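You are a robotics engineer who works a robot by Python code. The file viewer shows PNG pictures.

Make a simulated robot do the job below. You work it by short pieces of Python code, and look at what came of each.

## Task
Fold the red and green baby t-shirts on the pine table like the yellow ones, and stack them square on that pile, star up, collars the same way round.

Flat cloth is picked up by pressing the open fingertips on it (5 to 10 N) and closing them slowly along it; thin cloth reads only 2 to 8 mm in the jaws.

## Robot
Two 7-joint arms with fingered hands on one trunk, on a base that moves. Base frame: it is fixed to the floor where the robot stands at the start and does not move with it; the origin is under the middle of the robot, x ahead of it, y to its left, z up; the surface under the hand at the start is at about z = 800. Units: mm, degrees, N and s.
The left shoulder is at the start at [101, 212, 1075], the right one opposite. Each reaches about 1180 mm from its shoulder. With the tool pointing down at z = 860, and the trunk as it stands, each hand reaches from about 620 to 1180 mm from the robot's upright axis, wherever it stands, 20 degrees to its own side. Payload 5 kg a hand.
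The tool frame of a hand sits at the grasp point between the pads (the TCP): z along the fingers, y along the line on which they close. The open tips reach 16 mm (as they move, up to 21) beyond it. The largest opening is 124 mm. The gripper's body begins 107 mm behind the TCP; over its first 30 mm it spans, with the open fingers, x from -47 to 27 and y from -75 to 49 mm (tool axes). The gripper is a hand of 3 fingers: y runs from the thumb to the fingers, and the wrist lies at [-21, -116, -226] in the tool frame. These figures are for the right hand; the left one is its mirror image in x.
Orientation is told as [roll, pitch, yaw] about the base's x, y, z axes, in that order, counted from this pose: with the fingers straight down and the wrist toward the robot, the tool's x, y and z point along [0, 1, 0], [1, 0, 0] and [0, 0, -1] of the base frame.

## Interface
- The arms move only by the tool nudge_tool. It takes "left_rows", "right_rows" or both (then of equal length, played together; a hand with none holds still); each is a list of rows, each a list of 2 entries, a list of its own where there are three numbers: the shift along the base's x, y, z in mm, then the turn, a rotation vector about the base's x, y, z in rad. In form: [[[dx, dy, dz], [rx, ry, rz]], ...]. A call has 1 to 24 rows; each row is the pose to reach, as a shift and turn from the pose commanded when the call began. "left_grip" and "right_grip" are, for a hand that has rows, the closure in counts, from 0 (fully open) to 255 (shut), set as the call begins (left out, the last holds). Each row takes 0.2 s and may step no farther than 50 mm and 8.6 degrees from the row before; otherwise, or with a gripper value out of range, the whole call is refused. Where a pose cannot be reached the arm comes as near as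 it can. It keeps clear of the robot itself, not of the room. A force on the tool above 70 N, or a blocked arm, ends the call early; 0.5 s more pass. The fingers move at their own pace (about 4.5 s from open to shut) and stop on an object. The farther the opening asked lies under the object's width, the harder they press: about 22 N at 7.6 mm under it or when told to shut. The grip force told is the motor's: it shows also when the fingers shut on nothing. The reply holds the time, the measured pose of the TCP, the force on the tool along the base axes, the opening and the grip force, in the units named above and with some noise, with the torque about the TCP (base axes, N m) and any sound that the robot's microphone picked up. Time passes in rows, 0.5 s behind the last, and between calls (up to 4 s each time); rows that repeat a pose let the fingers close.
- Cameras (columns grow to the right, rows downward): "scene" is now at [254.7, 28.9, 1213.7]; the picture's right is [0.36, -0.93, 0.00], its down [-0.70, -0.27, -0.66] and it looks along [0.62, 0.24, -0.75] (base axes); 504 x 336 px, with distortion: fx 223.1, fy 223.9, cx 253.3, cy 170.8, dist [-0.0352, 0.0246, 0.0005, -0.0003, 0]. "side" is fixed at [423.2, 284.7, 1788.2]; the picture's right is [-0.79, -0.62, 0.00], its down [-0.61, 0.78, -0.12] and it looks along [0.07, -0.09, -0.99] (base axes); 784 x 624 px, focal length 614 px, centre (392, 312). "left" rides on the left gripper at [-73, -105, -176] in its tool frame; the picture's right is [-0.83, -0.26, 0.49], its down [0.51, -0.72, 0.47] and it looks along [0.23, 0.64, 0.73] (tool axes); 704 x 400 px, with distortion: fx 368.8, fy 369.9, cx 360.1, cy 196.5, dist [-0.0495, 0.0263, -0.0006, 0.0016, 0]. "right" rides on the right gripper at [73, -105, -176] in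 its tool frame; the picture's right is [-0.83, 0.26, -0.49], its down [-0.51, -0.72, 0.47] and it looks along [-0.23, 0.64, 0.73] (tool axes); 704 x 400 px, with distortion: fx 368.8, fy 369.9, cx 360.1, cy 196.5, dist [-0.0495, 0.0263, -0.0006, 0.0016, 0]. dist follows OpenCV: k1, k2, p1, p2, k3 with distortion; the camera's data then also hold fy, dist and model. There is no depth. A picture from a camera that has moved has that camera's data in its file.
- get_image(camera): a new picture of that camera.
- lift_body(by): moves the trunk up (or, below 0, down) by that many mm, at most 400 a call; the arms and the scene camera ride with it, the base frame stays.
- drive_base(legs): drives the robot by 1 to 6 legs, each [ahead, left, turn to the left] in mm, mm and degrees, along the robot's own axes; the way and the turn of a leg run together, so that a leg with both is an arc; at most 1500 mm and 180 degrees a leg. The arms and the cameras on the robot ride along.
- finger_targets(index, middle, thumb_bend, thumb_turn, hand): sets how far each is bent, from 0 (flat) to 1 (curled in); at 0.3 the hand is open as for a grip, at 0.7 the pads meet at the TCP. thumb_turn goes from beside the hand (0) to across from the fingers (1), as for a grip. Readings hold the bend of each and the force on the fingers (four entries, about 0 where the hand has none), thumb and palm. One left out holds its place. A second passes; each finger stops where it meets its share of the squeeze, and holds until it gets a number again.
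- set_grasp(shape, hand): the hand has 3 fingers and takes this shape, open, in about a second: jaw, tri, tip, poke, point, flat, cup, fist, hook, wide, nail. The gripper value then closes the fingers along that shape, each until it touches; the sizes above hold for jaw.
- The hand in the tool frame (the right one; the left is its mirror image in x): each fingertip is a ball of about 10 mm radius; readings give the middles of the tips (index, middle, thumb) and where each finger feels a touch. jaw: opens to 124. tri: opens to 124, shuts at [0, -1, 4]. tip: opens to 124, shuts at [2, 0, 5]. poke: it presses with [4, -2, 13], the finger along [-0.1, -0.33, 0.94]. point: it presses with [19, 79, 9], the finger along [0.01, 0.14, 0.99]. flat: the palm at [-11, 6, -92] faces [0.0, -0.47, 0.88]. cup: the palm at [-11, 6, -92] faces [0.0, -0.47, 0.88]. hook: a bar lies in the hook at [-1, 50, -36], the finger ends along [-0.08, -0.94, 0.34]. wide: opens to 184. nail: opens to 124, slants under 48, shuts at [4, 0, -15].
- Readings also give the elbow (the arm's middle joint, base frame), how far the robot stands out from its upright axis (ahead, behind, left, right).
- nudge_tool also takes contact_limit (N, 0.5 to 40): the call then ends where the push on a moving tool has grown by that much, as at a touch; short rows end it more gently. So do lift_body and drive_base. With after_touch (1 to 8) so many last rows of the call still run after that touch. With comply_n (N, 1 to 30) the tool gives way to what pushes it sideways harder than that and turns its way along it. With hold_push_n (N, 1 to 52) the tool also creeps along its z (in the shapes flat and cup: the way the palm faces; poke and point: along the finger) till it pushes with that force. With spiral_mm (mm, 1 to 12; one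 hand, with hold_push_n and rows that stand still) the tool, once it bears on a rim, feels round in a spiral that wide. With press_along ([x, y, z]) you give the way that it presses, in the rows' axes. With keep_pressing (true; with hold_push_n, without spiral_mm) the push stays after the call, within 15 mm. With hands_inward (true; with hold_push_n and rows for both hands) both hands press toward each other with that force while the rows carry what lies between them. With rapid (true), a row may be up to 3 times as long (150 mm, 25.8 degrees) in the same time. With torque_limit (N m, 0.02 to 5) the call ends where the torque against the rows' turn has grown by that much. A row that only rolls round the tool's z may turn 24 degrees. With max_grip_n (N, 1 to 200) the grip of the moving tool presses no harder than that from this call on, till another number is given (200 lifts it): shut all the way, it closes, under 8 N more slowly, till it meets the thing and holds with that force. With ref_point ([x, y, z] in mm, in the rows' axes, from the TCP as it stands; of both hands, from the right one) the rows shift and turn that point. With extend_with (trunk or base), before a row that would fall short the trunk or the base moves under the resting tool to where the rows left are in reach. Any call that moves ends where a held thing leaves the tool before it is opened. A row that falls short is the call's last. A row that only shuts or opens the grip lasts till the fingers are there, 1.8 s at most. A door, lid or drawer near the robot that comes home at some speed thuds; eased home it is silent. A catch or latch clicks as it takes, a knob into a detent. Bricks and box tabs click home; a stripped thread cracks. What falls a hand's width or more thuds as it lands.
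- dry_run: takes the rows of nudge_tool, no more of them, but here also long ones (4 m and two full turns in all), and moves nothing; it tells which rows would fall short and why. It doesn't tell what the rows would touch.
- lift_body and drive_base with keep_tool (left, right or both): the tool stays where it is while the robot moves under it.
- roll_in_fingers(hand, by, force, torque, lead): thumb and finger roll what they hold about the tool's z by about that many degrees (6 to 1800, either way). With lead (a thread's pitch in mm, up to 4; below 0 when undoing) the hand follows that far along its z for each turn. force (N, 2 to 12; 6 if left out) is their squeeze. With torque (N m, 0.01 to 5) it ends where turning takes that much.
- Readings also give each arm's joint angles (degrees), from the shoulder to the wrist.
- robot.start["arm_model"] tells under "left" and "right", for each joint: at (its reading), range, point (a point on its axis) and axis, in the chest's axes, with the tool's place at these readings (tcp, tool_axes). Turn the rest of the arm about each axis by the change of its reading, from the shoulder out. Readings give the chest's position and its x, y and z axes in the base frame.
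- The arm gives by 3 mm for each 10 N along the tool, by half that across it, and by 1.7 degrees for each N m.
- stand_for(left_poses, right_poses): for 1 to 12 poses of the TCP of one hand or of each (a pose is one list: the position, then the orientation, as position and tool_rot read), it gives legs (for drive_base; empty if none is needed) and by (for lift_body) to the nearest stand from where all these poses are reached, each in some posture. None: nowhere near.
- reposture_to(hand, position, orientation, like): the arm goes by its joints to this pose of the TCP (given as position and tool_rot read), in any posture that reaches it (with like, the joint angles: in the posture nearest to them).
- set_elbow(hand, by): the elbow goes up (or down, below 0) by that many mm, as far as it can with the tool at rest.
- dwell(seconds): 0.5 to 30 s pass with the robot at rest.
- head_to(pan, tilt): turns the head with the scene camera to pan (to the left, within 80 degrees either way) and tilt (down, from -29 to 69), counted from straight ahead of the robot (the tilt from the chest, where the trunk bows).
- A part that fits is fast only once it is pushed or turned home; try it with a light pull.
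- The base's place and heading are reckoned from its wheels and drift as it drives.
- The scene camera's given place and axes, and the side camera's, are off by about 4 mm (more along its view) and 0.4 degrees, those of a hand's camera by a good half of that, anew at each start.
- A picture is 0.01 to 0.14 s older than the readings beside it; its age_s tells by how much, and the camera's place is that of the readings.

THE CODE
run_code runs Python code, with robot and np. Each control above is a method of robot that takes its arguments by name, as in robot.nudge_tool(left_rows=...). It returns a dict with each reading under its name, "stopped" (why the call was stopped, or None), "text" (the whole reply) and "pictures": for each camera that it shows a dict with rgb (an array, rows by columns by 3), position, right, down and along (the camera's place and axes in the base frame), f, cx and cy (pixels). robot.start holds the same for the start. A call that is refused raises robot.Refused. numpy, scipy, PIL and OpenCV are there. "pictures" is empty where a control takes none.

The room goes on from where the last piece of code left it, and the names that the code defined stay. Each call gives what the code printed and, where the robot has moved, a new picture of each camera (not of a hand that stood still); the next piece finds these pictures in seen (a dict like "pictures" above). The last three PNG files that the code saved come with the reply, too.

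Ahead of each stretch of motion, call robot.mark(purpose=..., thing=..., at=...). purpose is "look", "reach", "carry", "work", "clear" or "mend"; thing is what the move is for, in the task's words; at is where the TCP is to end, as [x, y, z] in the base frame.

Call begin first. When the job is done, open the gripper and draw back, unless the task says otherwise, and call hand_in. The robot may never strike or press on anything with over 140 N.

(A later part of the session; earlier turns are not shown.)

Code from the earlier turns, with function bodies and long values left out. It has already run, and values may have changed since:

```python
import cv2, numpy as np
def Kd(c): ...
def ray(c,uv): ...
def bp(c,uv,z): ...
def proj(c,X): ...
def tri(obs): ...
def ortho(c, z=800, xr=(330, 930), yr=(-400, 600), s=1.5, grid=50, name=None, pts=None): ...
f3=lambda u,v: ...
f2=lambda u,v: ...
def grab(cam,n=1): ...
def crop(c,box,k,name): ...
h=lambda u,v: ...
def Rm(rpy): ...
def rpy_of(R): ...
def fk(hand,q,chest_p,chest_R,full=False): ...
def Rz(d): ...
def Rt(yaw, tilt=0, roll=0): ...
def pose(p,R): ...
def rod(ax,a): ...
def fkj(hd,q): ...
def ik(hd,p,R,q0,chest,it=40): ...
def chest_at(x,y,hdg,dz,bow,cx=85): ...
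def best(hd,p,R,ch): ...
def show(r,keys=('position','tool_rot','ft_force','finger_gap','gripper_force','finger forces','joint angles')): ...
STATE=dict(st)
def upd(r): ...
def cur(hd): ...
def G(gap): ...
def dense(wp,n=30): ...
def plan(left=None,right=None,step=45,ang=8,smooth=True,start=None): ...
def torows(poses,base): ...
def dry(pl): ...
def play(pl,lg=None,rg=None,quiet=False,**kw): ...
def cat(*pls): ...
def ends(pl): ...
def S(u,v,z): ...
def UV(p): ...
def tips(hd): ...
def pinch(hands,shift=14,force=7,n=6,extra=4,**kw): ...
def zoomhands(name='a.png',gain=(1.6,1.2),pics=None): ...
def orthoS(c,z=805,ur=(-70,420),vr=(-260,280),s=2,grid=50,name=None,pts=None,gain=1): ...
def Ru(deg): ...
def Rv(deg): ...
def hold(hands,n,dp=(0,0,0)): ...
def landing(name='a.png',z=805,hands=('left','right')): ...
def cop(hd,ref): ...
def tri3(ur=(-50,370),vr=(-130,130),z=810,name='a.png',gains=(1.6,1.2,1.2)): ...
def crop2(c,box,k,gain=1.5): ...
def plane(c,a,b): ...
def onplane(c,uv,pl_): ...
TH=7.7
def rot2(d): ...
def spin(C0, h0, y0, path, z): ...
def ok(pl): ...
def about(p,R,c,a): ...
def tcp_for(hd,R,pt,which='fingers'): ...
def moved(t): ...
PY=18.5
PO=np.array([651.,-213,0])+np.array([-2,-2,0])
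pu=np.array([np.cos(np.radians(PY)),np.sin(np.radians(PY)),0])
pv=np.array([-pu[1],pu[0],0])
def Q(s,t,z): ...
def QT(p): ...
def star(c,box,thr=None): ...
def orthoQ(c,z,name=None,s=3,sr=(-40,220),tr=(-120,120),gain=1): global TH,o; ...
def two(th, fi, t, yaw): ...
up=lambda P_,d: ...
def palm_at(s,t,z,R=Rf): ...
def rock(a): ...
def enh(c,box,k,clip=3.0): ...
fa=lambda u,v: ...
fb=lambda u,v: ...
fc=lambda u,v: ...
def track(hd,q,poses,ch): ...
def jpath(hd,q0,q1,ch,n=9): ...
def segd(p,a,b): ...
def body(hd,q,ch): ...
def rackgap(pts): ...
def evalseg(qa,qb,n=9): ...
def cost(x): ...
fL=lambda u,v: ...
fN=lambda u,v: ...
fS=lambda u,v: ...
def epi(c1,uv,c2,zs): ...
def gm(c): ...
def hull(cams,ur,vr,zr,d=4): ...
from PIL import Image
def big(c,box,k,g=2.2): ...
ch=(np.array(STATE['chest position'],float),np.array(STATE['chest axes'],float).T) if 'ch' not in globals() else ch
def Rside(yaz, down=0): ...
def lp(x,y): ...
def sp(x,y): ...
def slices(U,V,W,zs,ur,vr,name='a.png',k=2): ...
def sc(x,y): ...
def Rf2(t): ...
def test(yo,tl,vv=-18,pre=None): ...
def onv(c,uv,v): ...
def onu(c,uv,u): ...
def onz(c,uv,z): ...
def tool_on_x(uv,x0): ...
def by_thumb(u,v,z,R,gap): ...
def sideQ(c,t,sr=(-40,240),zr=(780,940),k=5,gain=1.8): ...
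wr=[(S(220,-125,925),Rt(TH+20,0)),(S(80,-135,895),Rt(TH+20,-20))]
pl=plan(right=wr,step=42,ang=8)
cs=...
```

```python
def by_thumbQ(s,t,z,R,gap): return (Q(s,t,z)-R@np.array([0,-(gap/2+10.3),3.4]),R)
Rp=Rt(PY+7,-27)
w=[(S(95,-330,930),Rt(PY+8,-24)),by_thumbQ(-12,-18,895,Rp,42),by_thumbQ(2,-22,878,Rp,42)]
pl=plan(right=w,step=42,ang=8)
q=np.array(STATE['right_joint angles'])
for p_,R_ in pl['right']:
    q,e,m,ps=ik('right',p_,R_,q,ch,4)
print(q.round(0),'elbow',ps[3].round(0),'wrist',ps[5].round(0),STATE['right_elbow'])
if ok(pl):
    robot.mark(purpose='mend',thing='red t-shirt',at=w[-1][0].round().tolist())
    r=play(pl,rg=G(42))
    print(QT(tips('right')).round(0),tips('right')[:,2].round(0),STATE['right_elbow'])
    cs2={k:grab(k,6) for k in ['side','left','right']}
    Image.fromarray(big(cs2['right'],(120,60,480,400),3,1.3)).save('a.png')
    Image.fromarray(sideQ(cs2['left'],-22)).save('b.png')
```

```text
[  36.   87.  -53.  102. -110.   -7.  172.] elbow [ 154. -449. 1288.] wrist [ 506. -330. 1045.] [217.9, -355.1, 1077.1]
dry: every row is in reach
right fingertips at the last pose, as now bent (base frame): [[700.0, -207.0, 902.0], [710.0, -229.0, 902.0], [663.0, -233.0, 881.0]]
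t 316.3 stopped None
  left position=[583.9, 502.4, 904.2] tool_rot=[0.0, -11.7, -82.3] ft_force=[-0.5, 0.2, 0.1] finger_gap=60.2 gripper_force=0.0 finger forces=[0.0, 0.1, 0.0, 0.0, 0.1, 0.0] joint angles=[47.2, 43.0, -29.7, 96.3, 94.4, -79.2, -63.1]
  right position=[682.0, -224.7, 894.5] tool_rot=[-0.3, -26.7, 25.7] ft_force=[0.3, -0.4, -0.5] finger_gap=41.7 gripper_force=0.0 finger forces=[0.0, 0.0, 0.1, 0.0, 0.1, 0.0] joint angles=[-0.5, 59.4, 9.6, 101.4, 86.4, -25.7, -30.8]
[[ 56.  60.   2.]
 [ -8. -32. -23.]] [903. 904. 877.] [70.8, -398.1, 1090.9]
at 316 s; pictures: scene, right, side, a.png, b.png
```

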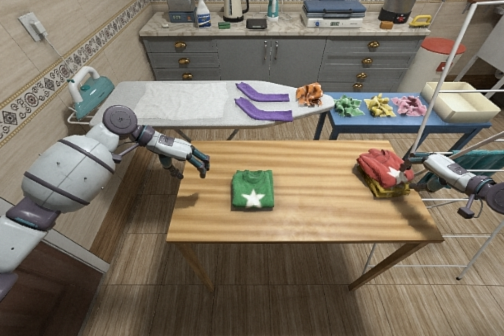

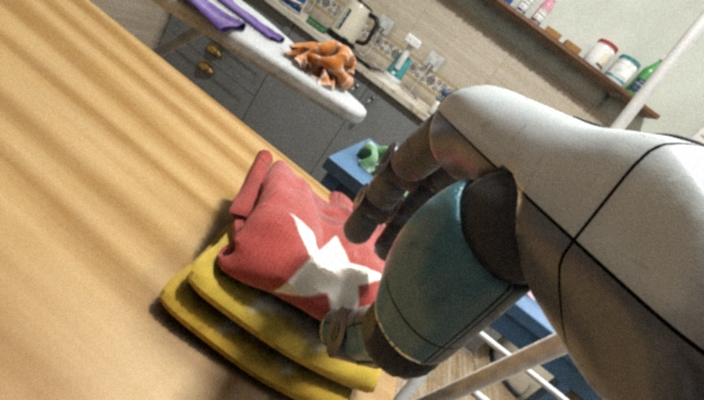

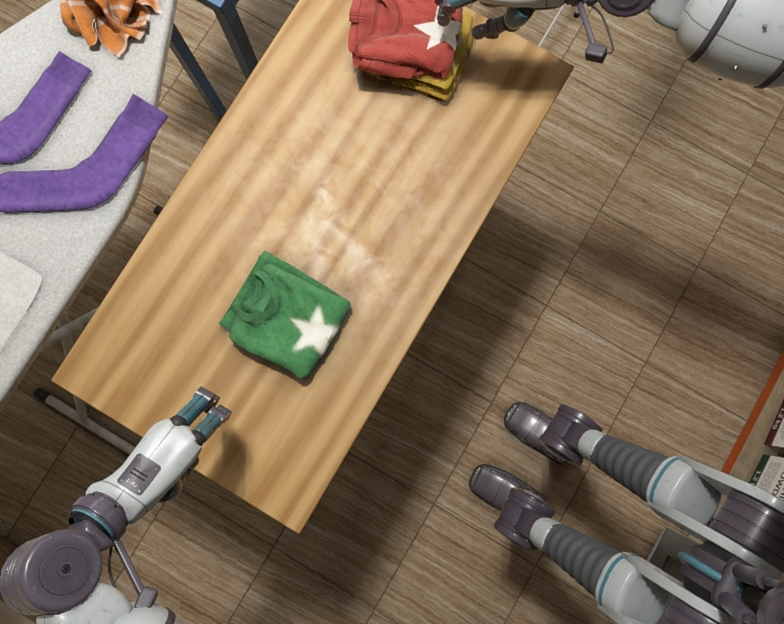

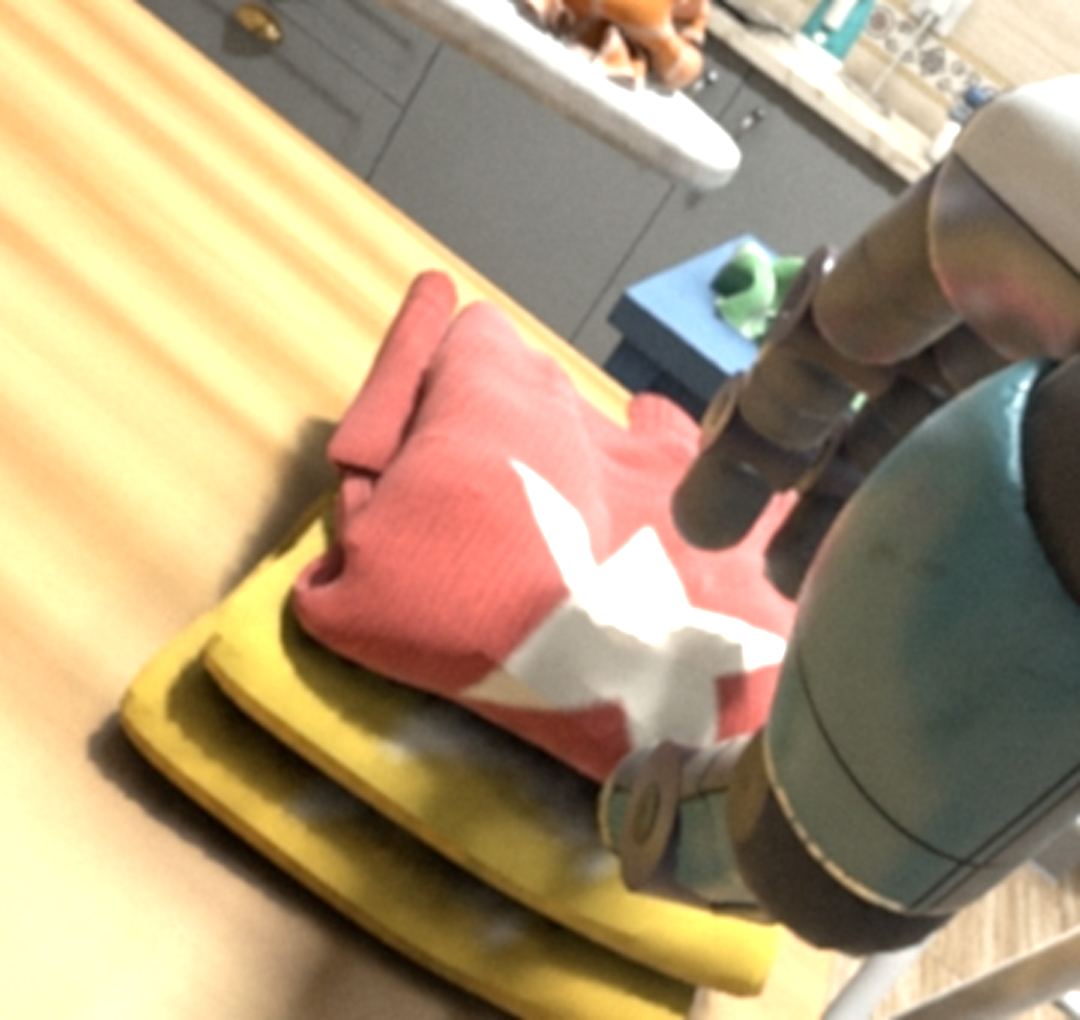

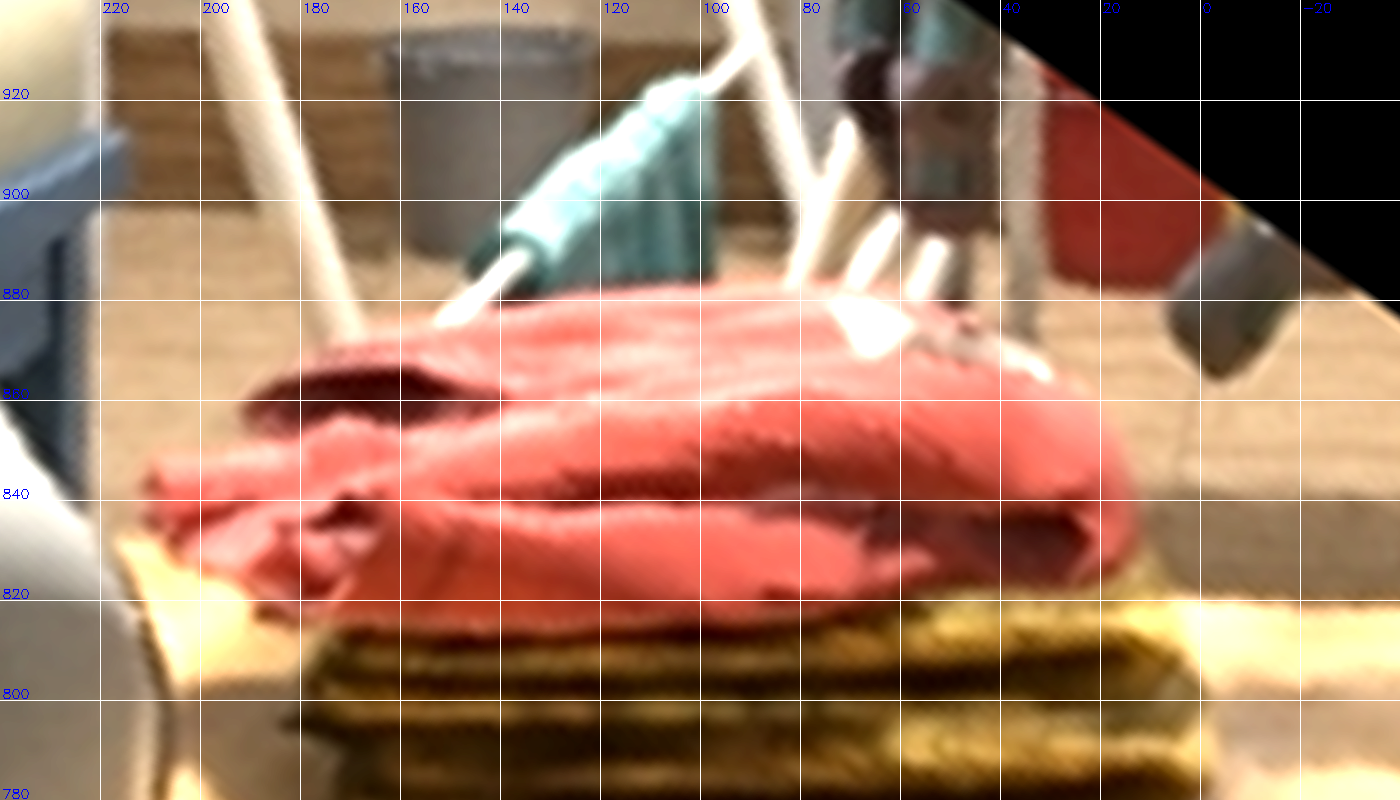

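```python
rc=lambda x,y:(120+x/3-.33,60+y/3-.33); sd=lambda x,y:(335+x/8-.44,y/8-.44)
for nm,a,b in [('y1 NL',(122,710),(885,805)),('y2 NL',(205,660),(895,715)),('red NL',(293,595),(865,628)),('star LL',(460,692),(962,408)),('star top',(648,528),(632,205)),('star L',(511,460),(737,395)),('star notch',(620,705),(968,285)),('y2 NR',(768,975),(1098,130)),('y2 star',(600,862),(1025,320)),('flap end',(330,455),(600,632))]:
    X,e=tri([(cs2['right'],rc(*a)),(cs['side'],sd(*b))]); print(nm,QT(X).round(0),X[2].round(0),e.round(1))
Image.fromarray(np.hstack([orthoQ(cs2['right'],z,s=4,gain=1.3,sr=(-30,120),tr=(-100,100)) for z in (840,860)])).save('a.png')
```

```text
y1 NL [19. 72.] 807.0 [0.1 0.1]
y2 NL [22. 63.] 828.0 [0.1 0.1]
red NL [33. 56.] 845.0 [0. 0.]
star LL [27. 14.] 854.0 [3.5 3.5]
star top [105.  -4.] 864.0 [1.1 1.1]
star L [69. 35.] 878.0 [0.8 0.8]
star notch [ 36. -12.] 863.0 [1.4 1.4]
y2 NR [ 24. -72.] 832.0 [1.9 1.9]
y2 star [ 25. -27.] 833.0 [2.1 2.1]
flap end [84. 73.] 843.0 [0.8 0.8]
at 316 s; pictures: a.png
```

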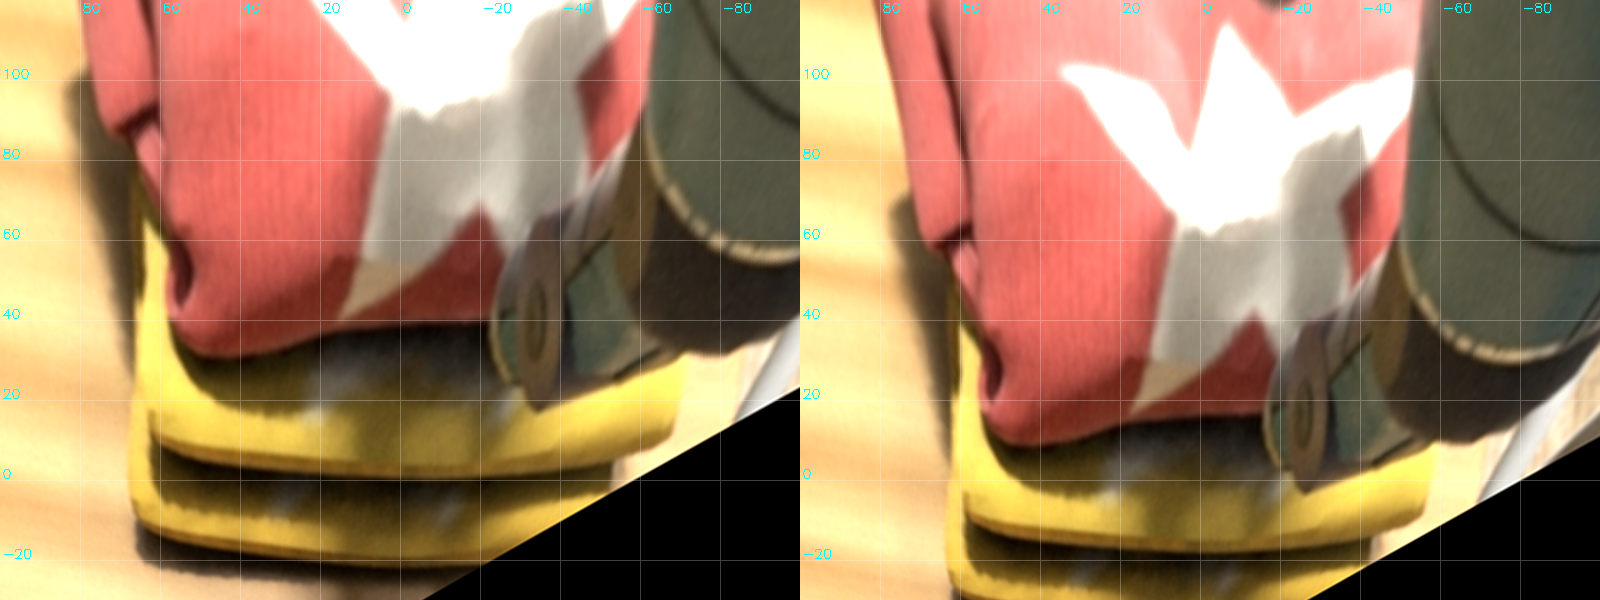

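```python
Rp=Rt(PY+6,-23)
pl=plan(right=[by_thumbQ(12,-22,860,Rp,42),by_thumbQ(20,-22,850,Rp,42)],step=12)
p1,_=ends(pl)['right']
cl={'right':[(p1+pu*9*min(1,(i+1)/7)+[0,0,-4*min(1,(i+1)/7)],Rp) for i in range(9)]}
if ok(cat(pl,cl)):
    robot.mark(purpose='mend',thing='red t-shirt',at=cl['right'][-1][0].round().tolist())
    r=play(pl); print(QT(tips('right')).round(0).T,tips('right')[:,2].round(0))
    c0=grab('right',3)
    if not r['stopped']:
        r=play(cl,rg=255,max_grip_n=12); print(STATE['right_fingertips'],QT(tips('right')).round(0).T,tips('right')[:,2].round(0))
    cs2={k:grab(k,6) for k in ['side','left','right']}
    Image.fromarray(np.hstack([big(c,(180,130,440,400),3.2,1.4) for c in (c0,cs2['right'])])).save('a.png')
    Image.fromarray(sideQ(cs2['left'],-22)).save('b.png')
```

```text
dry: every row is in reach
right fingertips at the last pose, as now bent (base frame): [[732.0, -195.0, 869.0], [743.0, -217.0, 870.0], [682.0, -227.0, 847.0]]
t 317.3 stopped None
  left position=[583.9, 502.2, 904.6] tool_rot=[0.0, -11.7, -82.4] ft_force=[-0.7, 0.1, 0.2] finger_gap=60.2 gripper_force=0.0 finger forces=[0.1, 0.0, 0.0, 0.0, 0.0, 0.0] joint angles=[47.2, 43.0, -29.7, 96.3, 94.3, -79.2, -63.1]
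  right position=[699.7, -217.8, 865.9] tool_rot=[0.3, -23.1, 24.4] ft_force=[0.2, -0.2, 0.3] finger_gap=41.8 gripper_force=0.1 finger forces=[0.1, 0.2, 0.1, 0.0, 0.3, 0.1] joint angles=[6.3, 59.3, 2.3, 98.1, 80.4, -27.2, -24.8]
[[ 76.  -7.]
 [ 79. -32.]
 [ 19. -22.]] [873. 874. 850.]
t 319.7 stopped None
  left position=[583.6, 502.4, 904.4] tool_rot=[0.0, -11.8, -82.4] ft_force=[-0.7, 0.0, -0.2] finger_gap=60.2 gripper_force=0.1 finger forces=[0.0, 0.0, 0.0, 0.0, 0.0, 0.1] joint angles=[47.2, 43.0, -29.7, 96.3, 94.4, -79.2, -63.1]
  right position=[708.2, -215.3, 862.9] tool_rot=[-0.3, -23.0, 24.6] ft_force=[-1.9, -0.6, 3.4] finger_gap=0.0 gripper_force=6.9 finger forces=[0.0, 0.1, 0.0, 0.0, 3.3, 0.0] joint angles=[8.5, 58.8, 0.6, 97.1, 78.9, -27.5, -24.3]
[[9.1, 5.8, 5.9], [-16.8, 3.5, 5.0], [-0.3, -13.4, 4.6]] [[ 63.  -9.]
 [ 63. -35.]
 [ 46. -21.]] [860. 860. 853.]
at 322 s; pictures: scene, right, side, a.png, b.png
```

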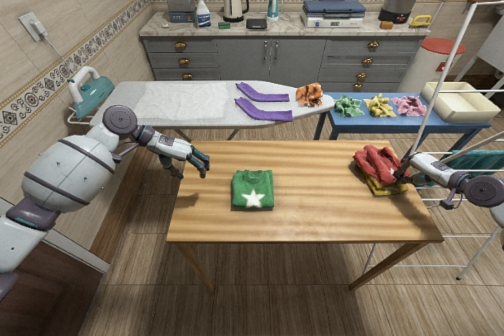

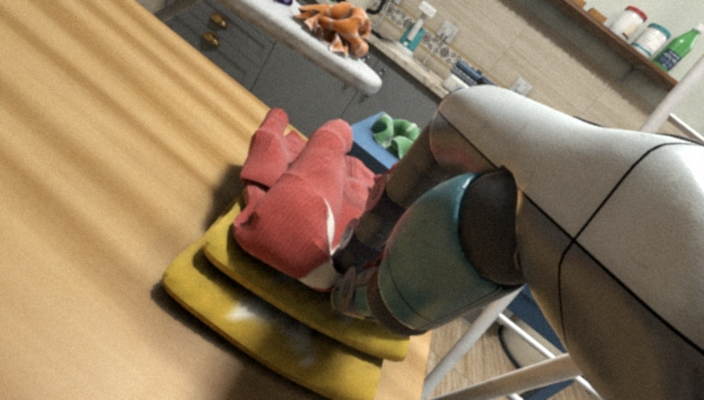

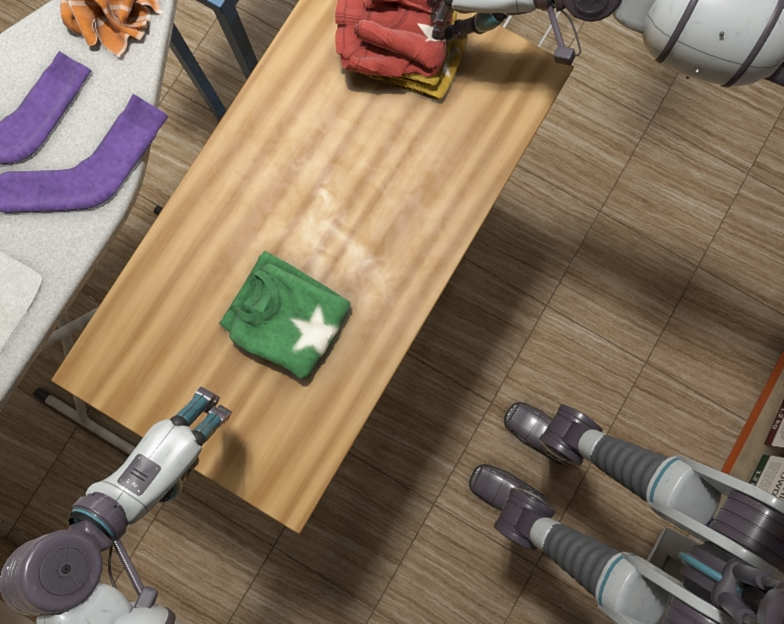

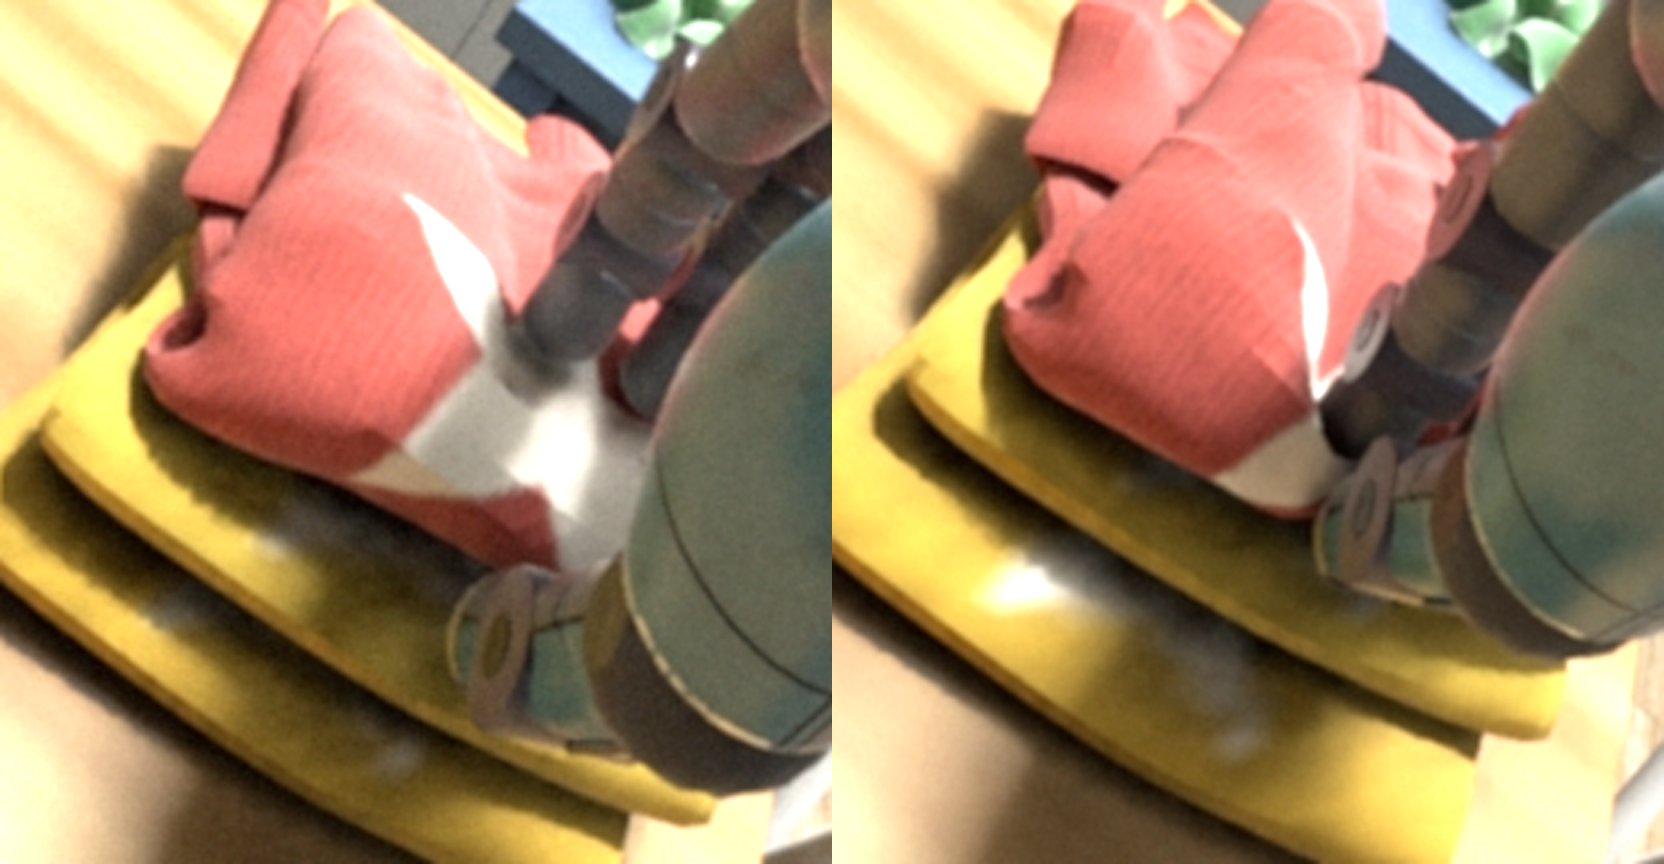

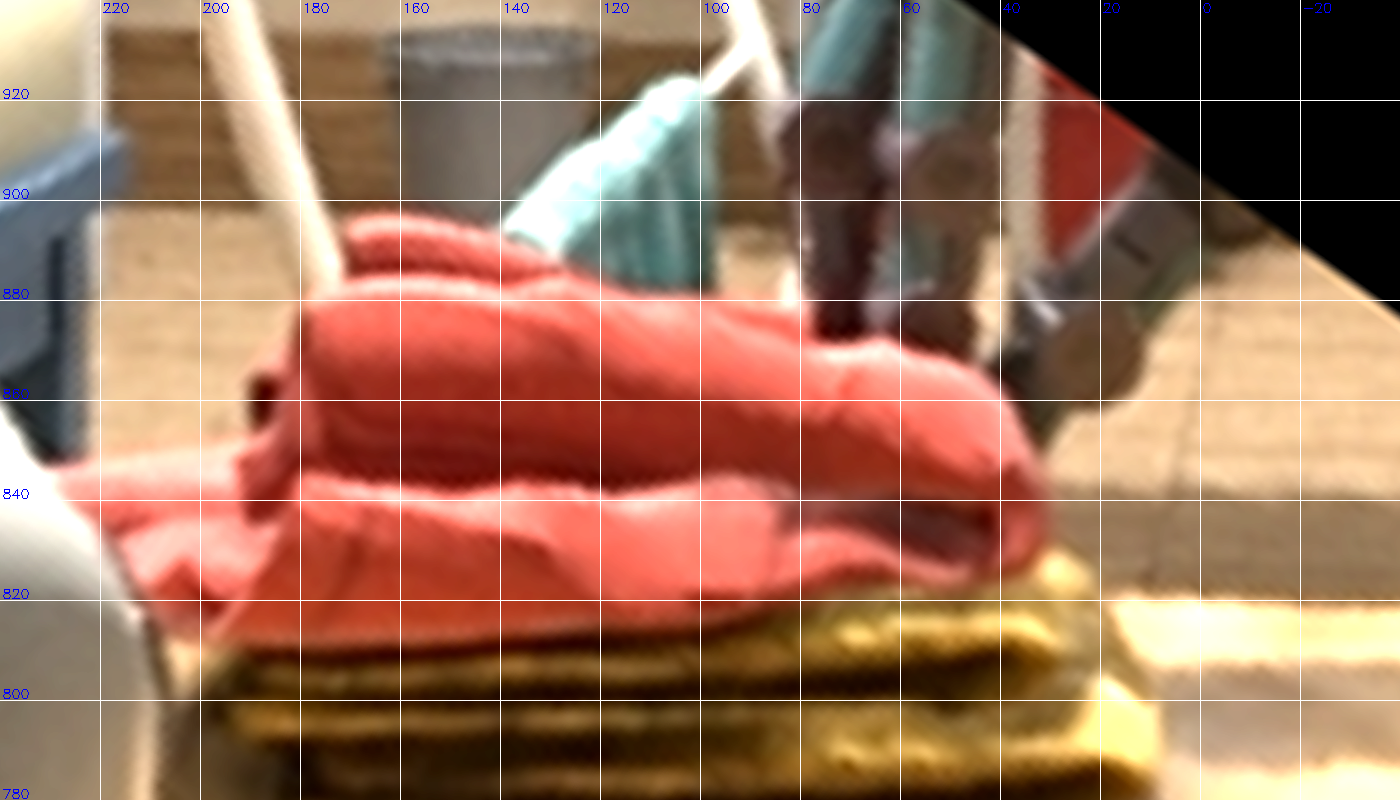

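```python
p,R=cur('right')
pl=plan(right=[(p-pu*26+pv*2,R)],step=5)
if ok(pl):
    robot.mark(purpose='mend',thing='red t-shirt',at=(p-pu*26).round().tolist())
    r=play(pl); print(STATE['right_fingertips'],QT(tips('right')).round(0).T,tips('right')[:,2].round(0))
    cs2={k:grab(k,6) for k in ['side','left','right','scene']}
    Image.fromarray(np.hstack([big(cs2['right'],(140,80,440,400),2.8,1.4),orthoQ(cs2['side'],850,s=3.2,gain=1.2,sr=(-40,240),tr=(-120,120))])).save('a.png')
    Image.fromarray(sideQ(cs2['left'],65)).save('b.png')
```

```text
dry: every row is in reach
right fingertips at the last pose, as now bent (base frame): [[687.0, -210.0, 858.0], [693.0, -234.0, 858.0], [675.0, -225.0, 852.0]]
t 327.7 stopped None
  left position=[583.9, 502.5, 904.3] tool_rot=[0.0, -11.8, -82.3] ft_force=[-0.4, 0.4, -0.2] finger_gap=60.2 gripper_force=0.0 finger forces=[0.0, 0.0, 0.0, 0.0, 0.1, 0.0] joint angles=[47.2, 43.0, -29.7, 96.3, 94.4, -79.2, -63.2]
  right position=[683.9, -222.0, 861.5] tool_rot=[-0.2, -23.0, 24.6] ft_force=[0.9, -0.1, -0.2] finger_gap=0.0 gripper_force=11.7 finger forces=[0.0, 0.1, 0.1, 0.0, 0.0, 0.0] joint angles=[2.5, 59.9, 4.2, 99.5, 80.5, -25.6, -25.0]
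[[9.1, 5.8, 5.9], [-14.8, 1.7, 5.1], [0.1, -11.6, 5.0]] [[ 38.  -8.]
 [ 36. -32.]
 [ 22. -19.]] [858. 858. 852.]
at 330 s; pictures: scene, right, side, a.png, b.png
```

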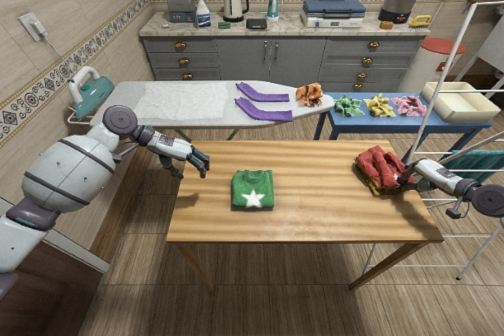

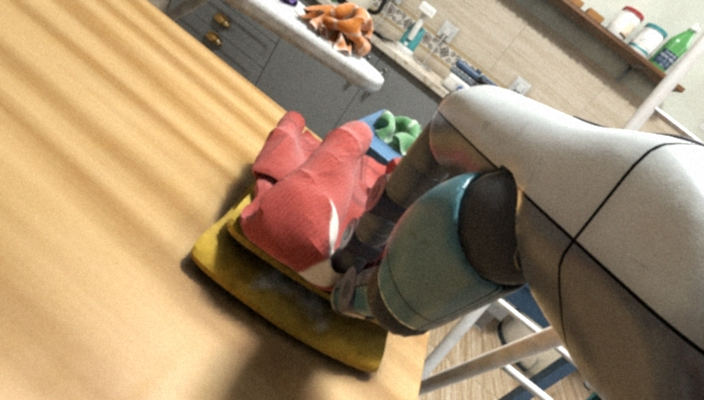

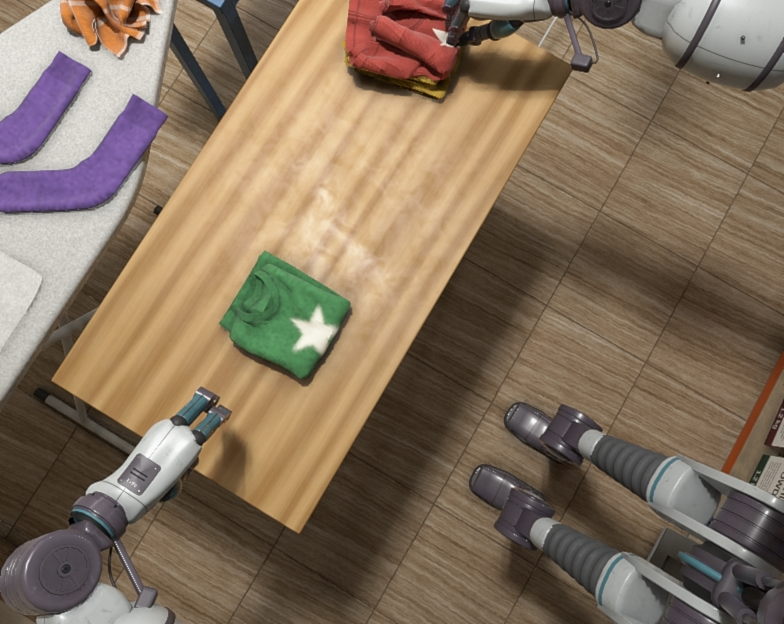

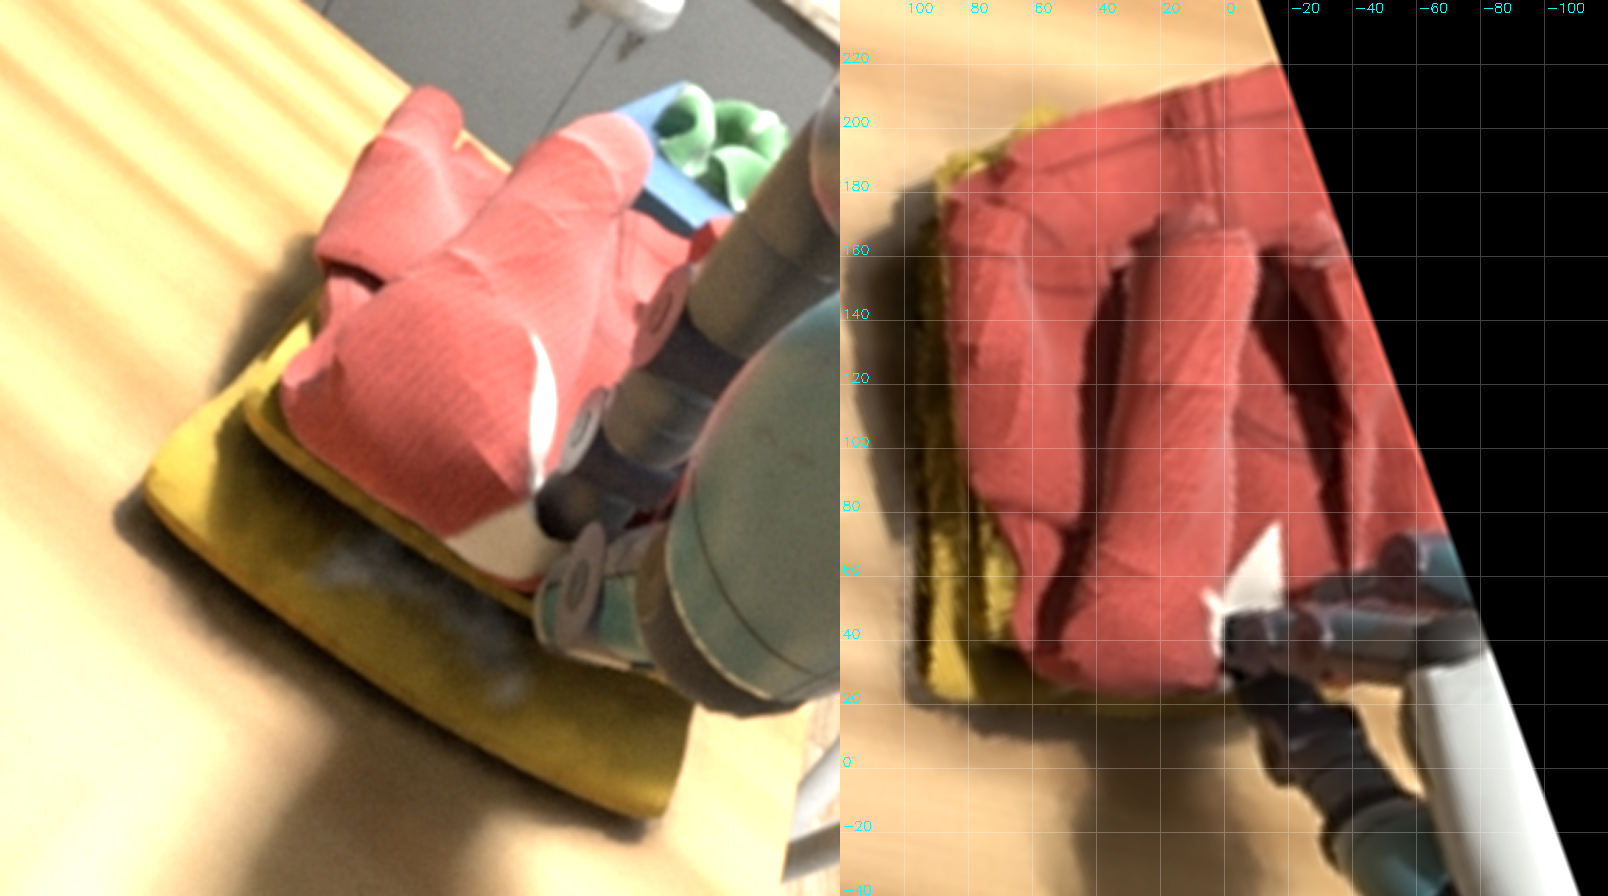

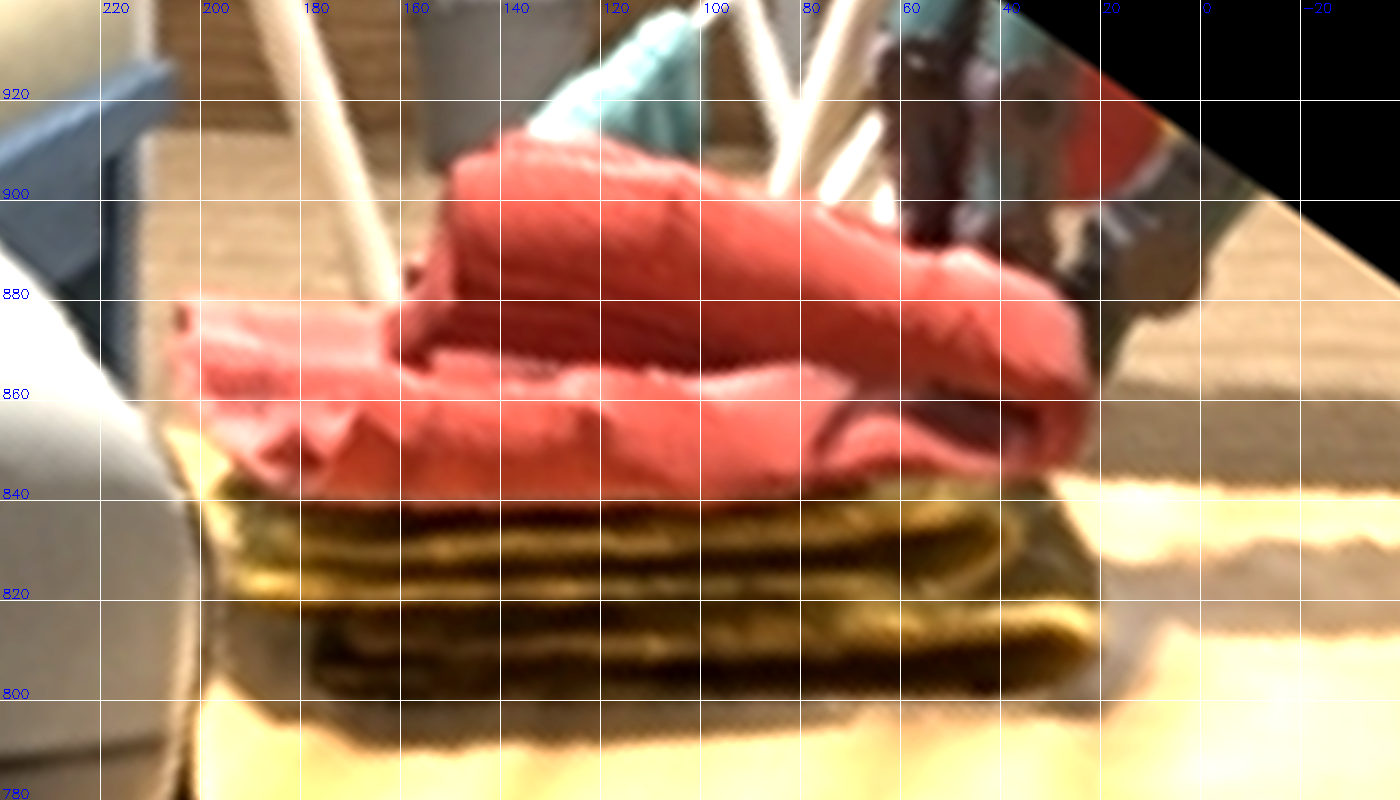

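```python
p,R=cur('right')
Rc=Rt(PY+2,-14)
w=[(p+[0,0,35],R),(p+pu*22+[0,0,110],Rt(PY+5,-18)),(p+pu*55+pv*15+[0,0,195],Rc),(S(350,-370,1060),Rt(TH+6,-12)),(S(415,-268,1030),Rt(TH+1,-12))]
lay=[(S(395,-265,985),Rt(TH+1,-12)),(S(330,-265,935),Rt(TH+1,-15)),(S(255,-265,875),Rt(TH+1,-20)),(S(205,-265,838),Rt(TH+1,-23))]
pl=plan(right=w,step=30,ang=8)
print(len(pl['right']))
if ok(cat(pl,{'right':lay})):
    robot.mark(purpose='mend',thing='red t-shirt',at=lay[-1][0].round().tolist())
    r=play(pl); print(STATE['right_fingertips'])
    cs2={k:grab(k,6) for k in ['side','left','right','scene']}
    Image.fromarray(big(cs2['left'],(200,0,420,220),5,1.6)).save('a.png')
    Image.fromarray(big(cs2['scene'],(270,90,430,220),8,1.3)).save('b.png')
```

```text
17
dry: every row is in reach
right fingertips at the last pose, as now bent (base frame): [[670.0, 66.0, 835.0], [670.0, 42.0, 834.0], [655.0, 55.0, 829.0]]
t 335.4 stopped None
  left position=[583.7, 501.6, 904.9] tool_rot=[0.0, -11.7, -82.4] ft_force=[-0.8, -0.1, -0.2] finger_gap=60.2 gripper_force=0.0 finger forces=[0.1, 0.1, 0.0, 0.0, 0.0, 0.1] joint angles=[47.2, 43.0, -29.7, 96.3, 94.4, -79.2, -63.2]
  right position=[873.1, 80.7, 1029.9] tool_rot=[0.3, -12.1, 8.5] ft_force=[0.4, -0.1, -0.7] finger_gap=0.0 gripper_force=11.8 finger forces=[0.1, 0.0, 0.1, 0.1, 0.0, 0.0] joint angles=[60.4, 35.3, -30.9, 95.4, 28.4, -71.9, 29.0]
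[[9.1, 5.8, 5.9], [-14.8, 1.7, 5.1], [-1.2, -12.1, 5.0]]
at 338 s; pictures: scene, right, side, a.png, b.png
```

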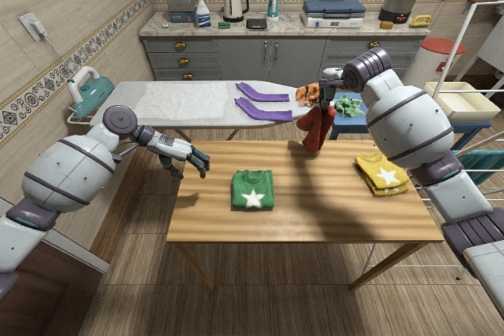

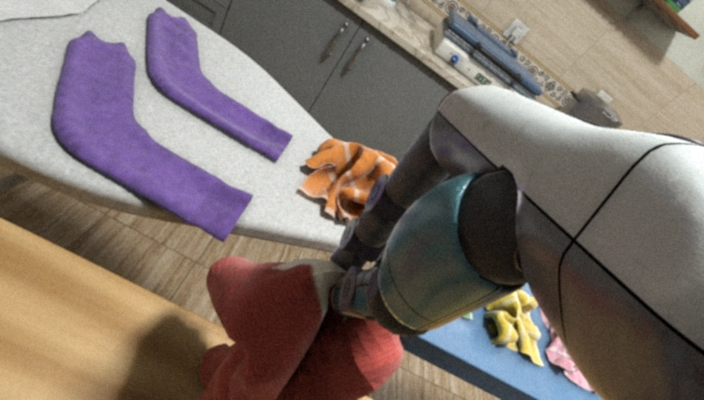

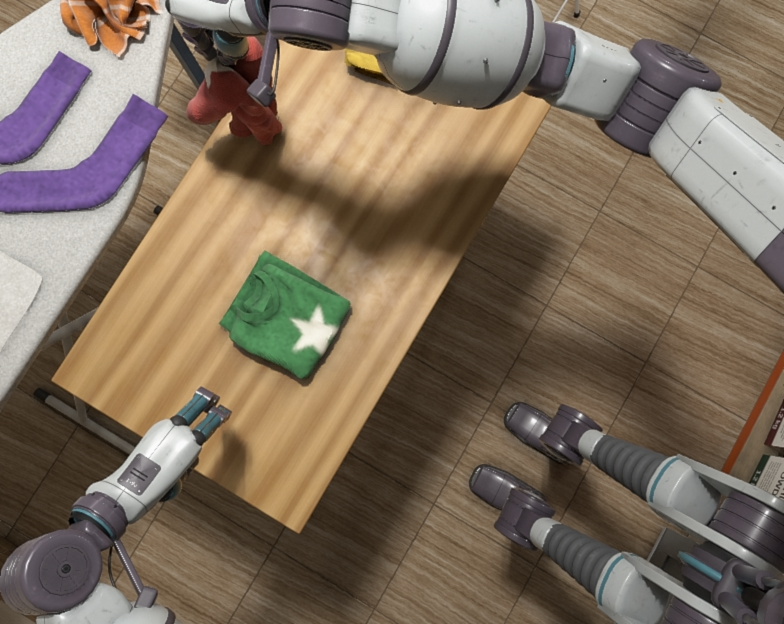

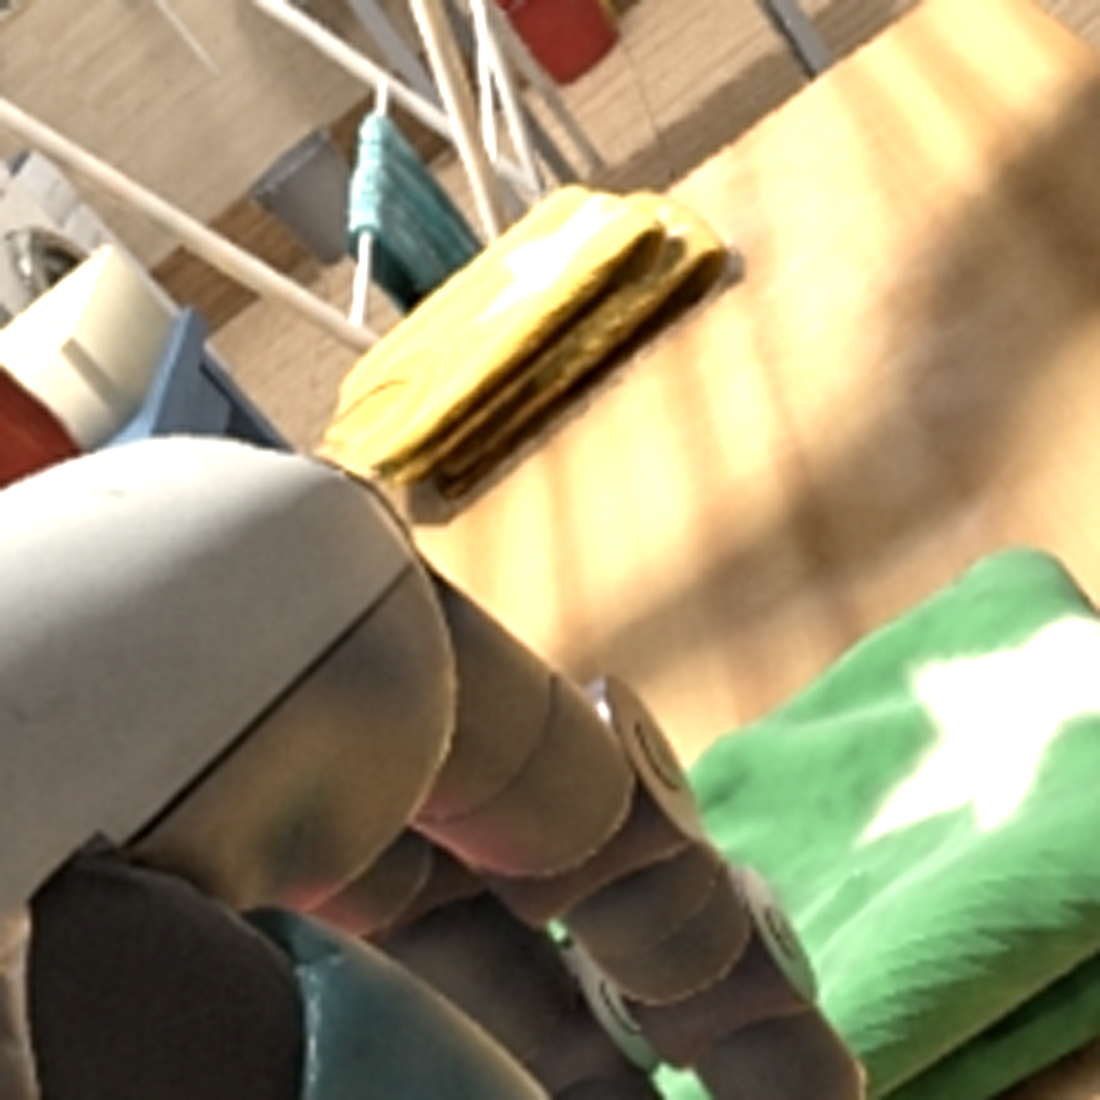

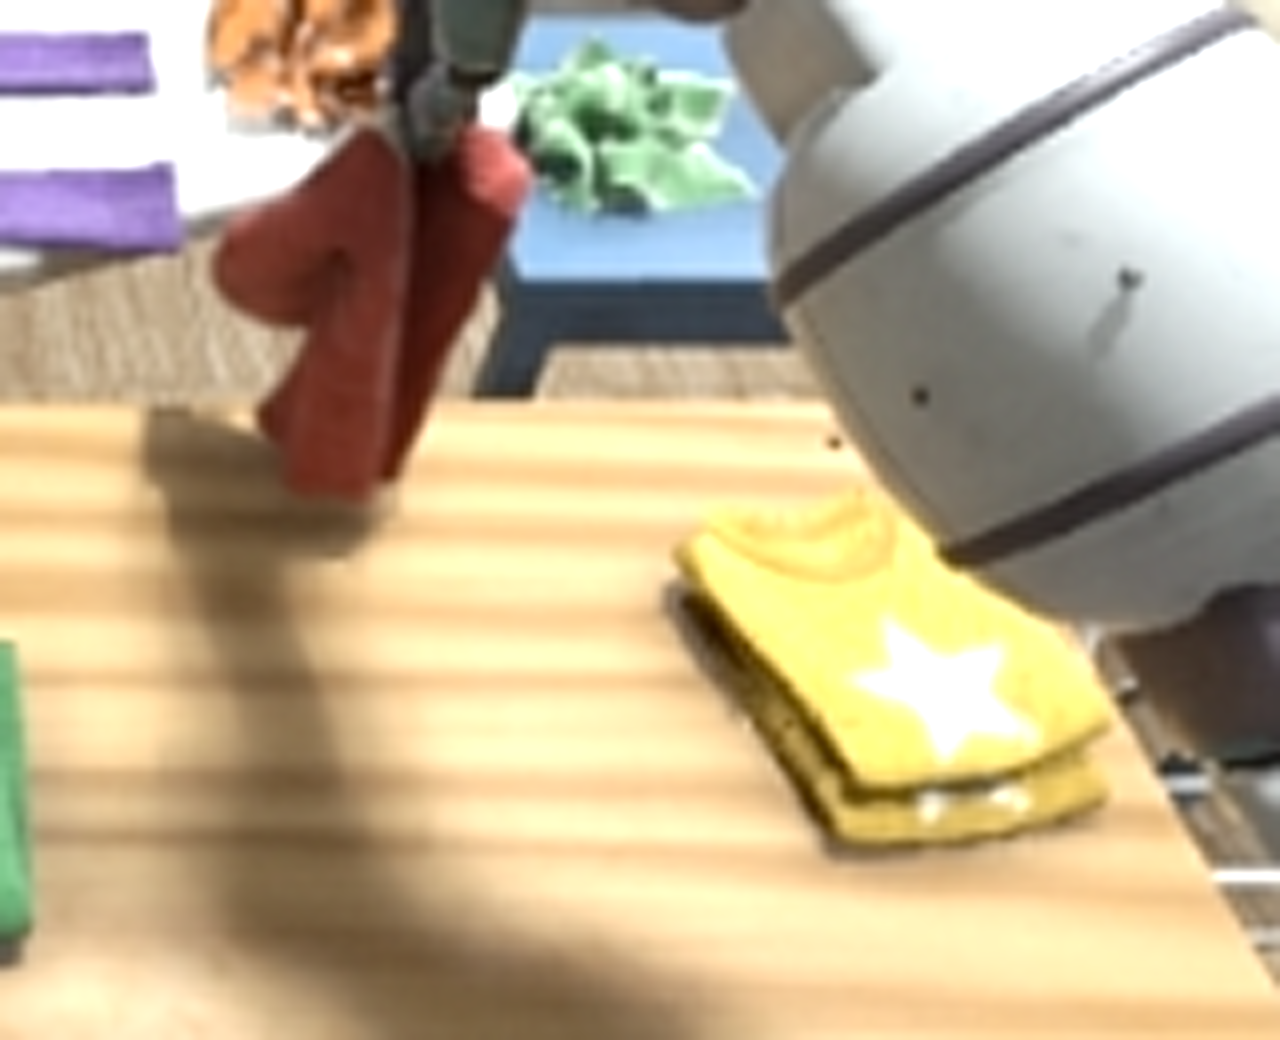

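```python
lay=[(S(400,-265,992),Rt(TH+1,-12)),(S(335,-265,940),Rt(TH+1,-17)),(S(255,-265,878),Rt(TH+1,-25)),(S(195,-265,836),Rt(TH+1,-32))]
pl=plan(right=lay,step=22,ang=8)
if ok(pl):
    robot.mark(purpose='mend',thing='red t-shirt',at=lay[-1][0].round().tolist())
    r=play(pl)
    cs2={k:grab(k,4) for k in ['side','left','right','scene']}
    Image.fromarray(np.hstack([orthoS(cs2[k],820,ur=(130,450),vr=(-380,-150),s=2.6,gain=g_) for k,g_ in (('side',1.3),('scene',1.5))])).save('a.png')
```

```text
dry: every row is in reach
right fingertips at the last pose, as now bent (base frame): [[661.0, 65.0, 834.0], [660.0, 41.0, 833.0], [647.0, 54.0, 826.0]]
t 343.2 stopped None
  left position=[583.6, 502.4, 905.0] tool_rot=[0.1, -11.8, -82.3] ft_force=[-0.3, 0.3, 0.0] finger_gap=60.2 gripper_force=0.0 finger forces=[0.1, 0.0, 0.0, 0.1, 0.0, 0.0] joint angles=[47.3, 43.0, -29.6, 96.4, 94.4, -79.2, -63.1]
  right position=[654.0, 54.6, 836.4] tool_rot=[-0.3, -32.0, 9.0] ft_force=[1.5, 0.1, -0.7] finger_gap=0.0 gripper_force=11.6 finger forces=[0.1, 0.1, 0.1, 0.0, 0.0, 0.0] joint angles=[12.4, 39.5, -20.6, 118.8, -14.1, -41.5, 52.7]
at 343 s; pictures: scene, right, side, a.png
```

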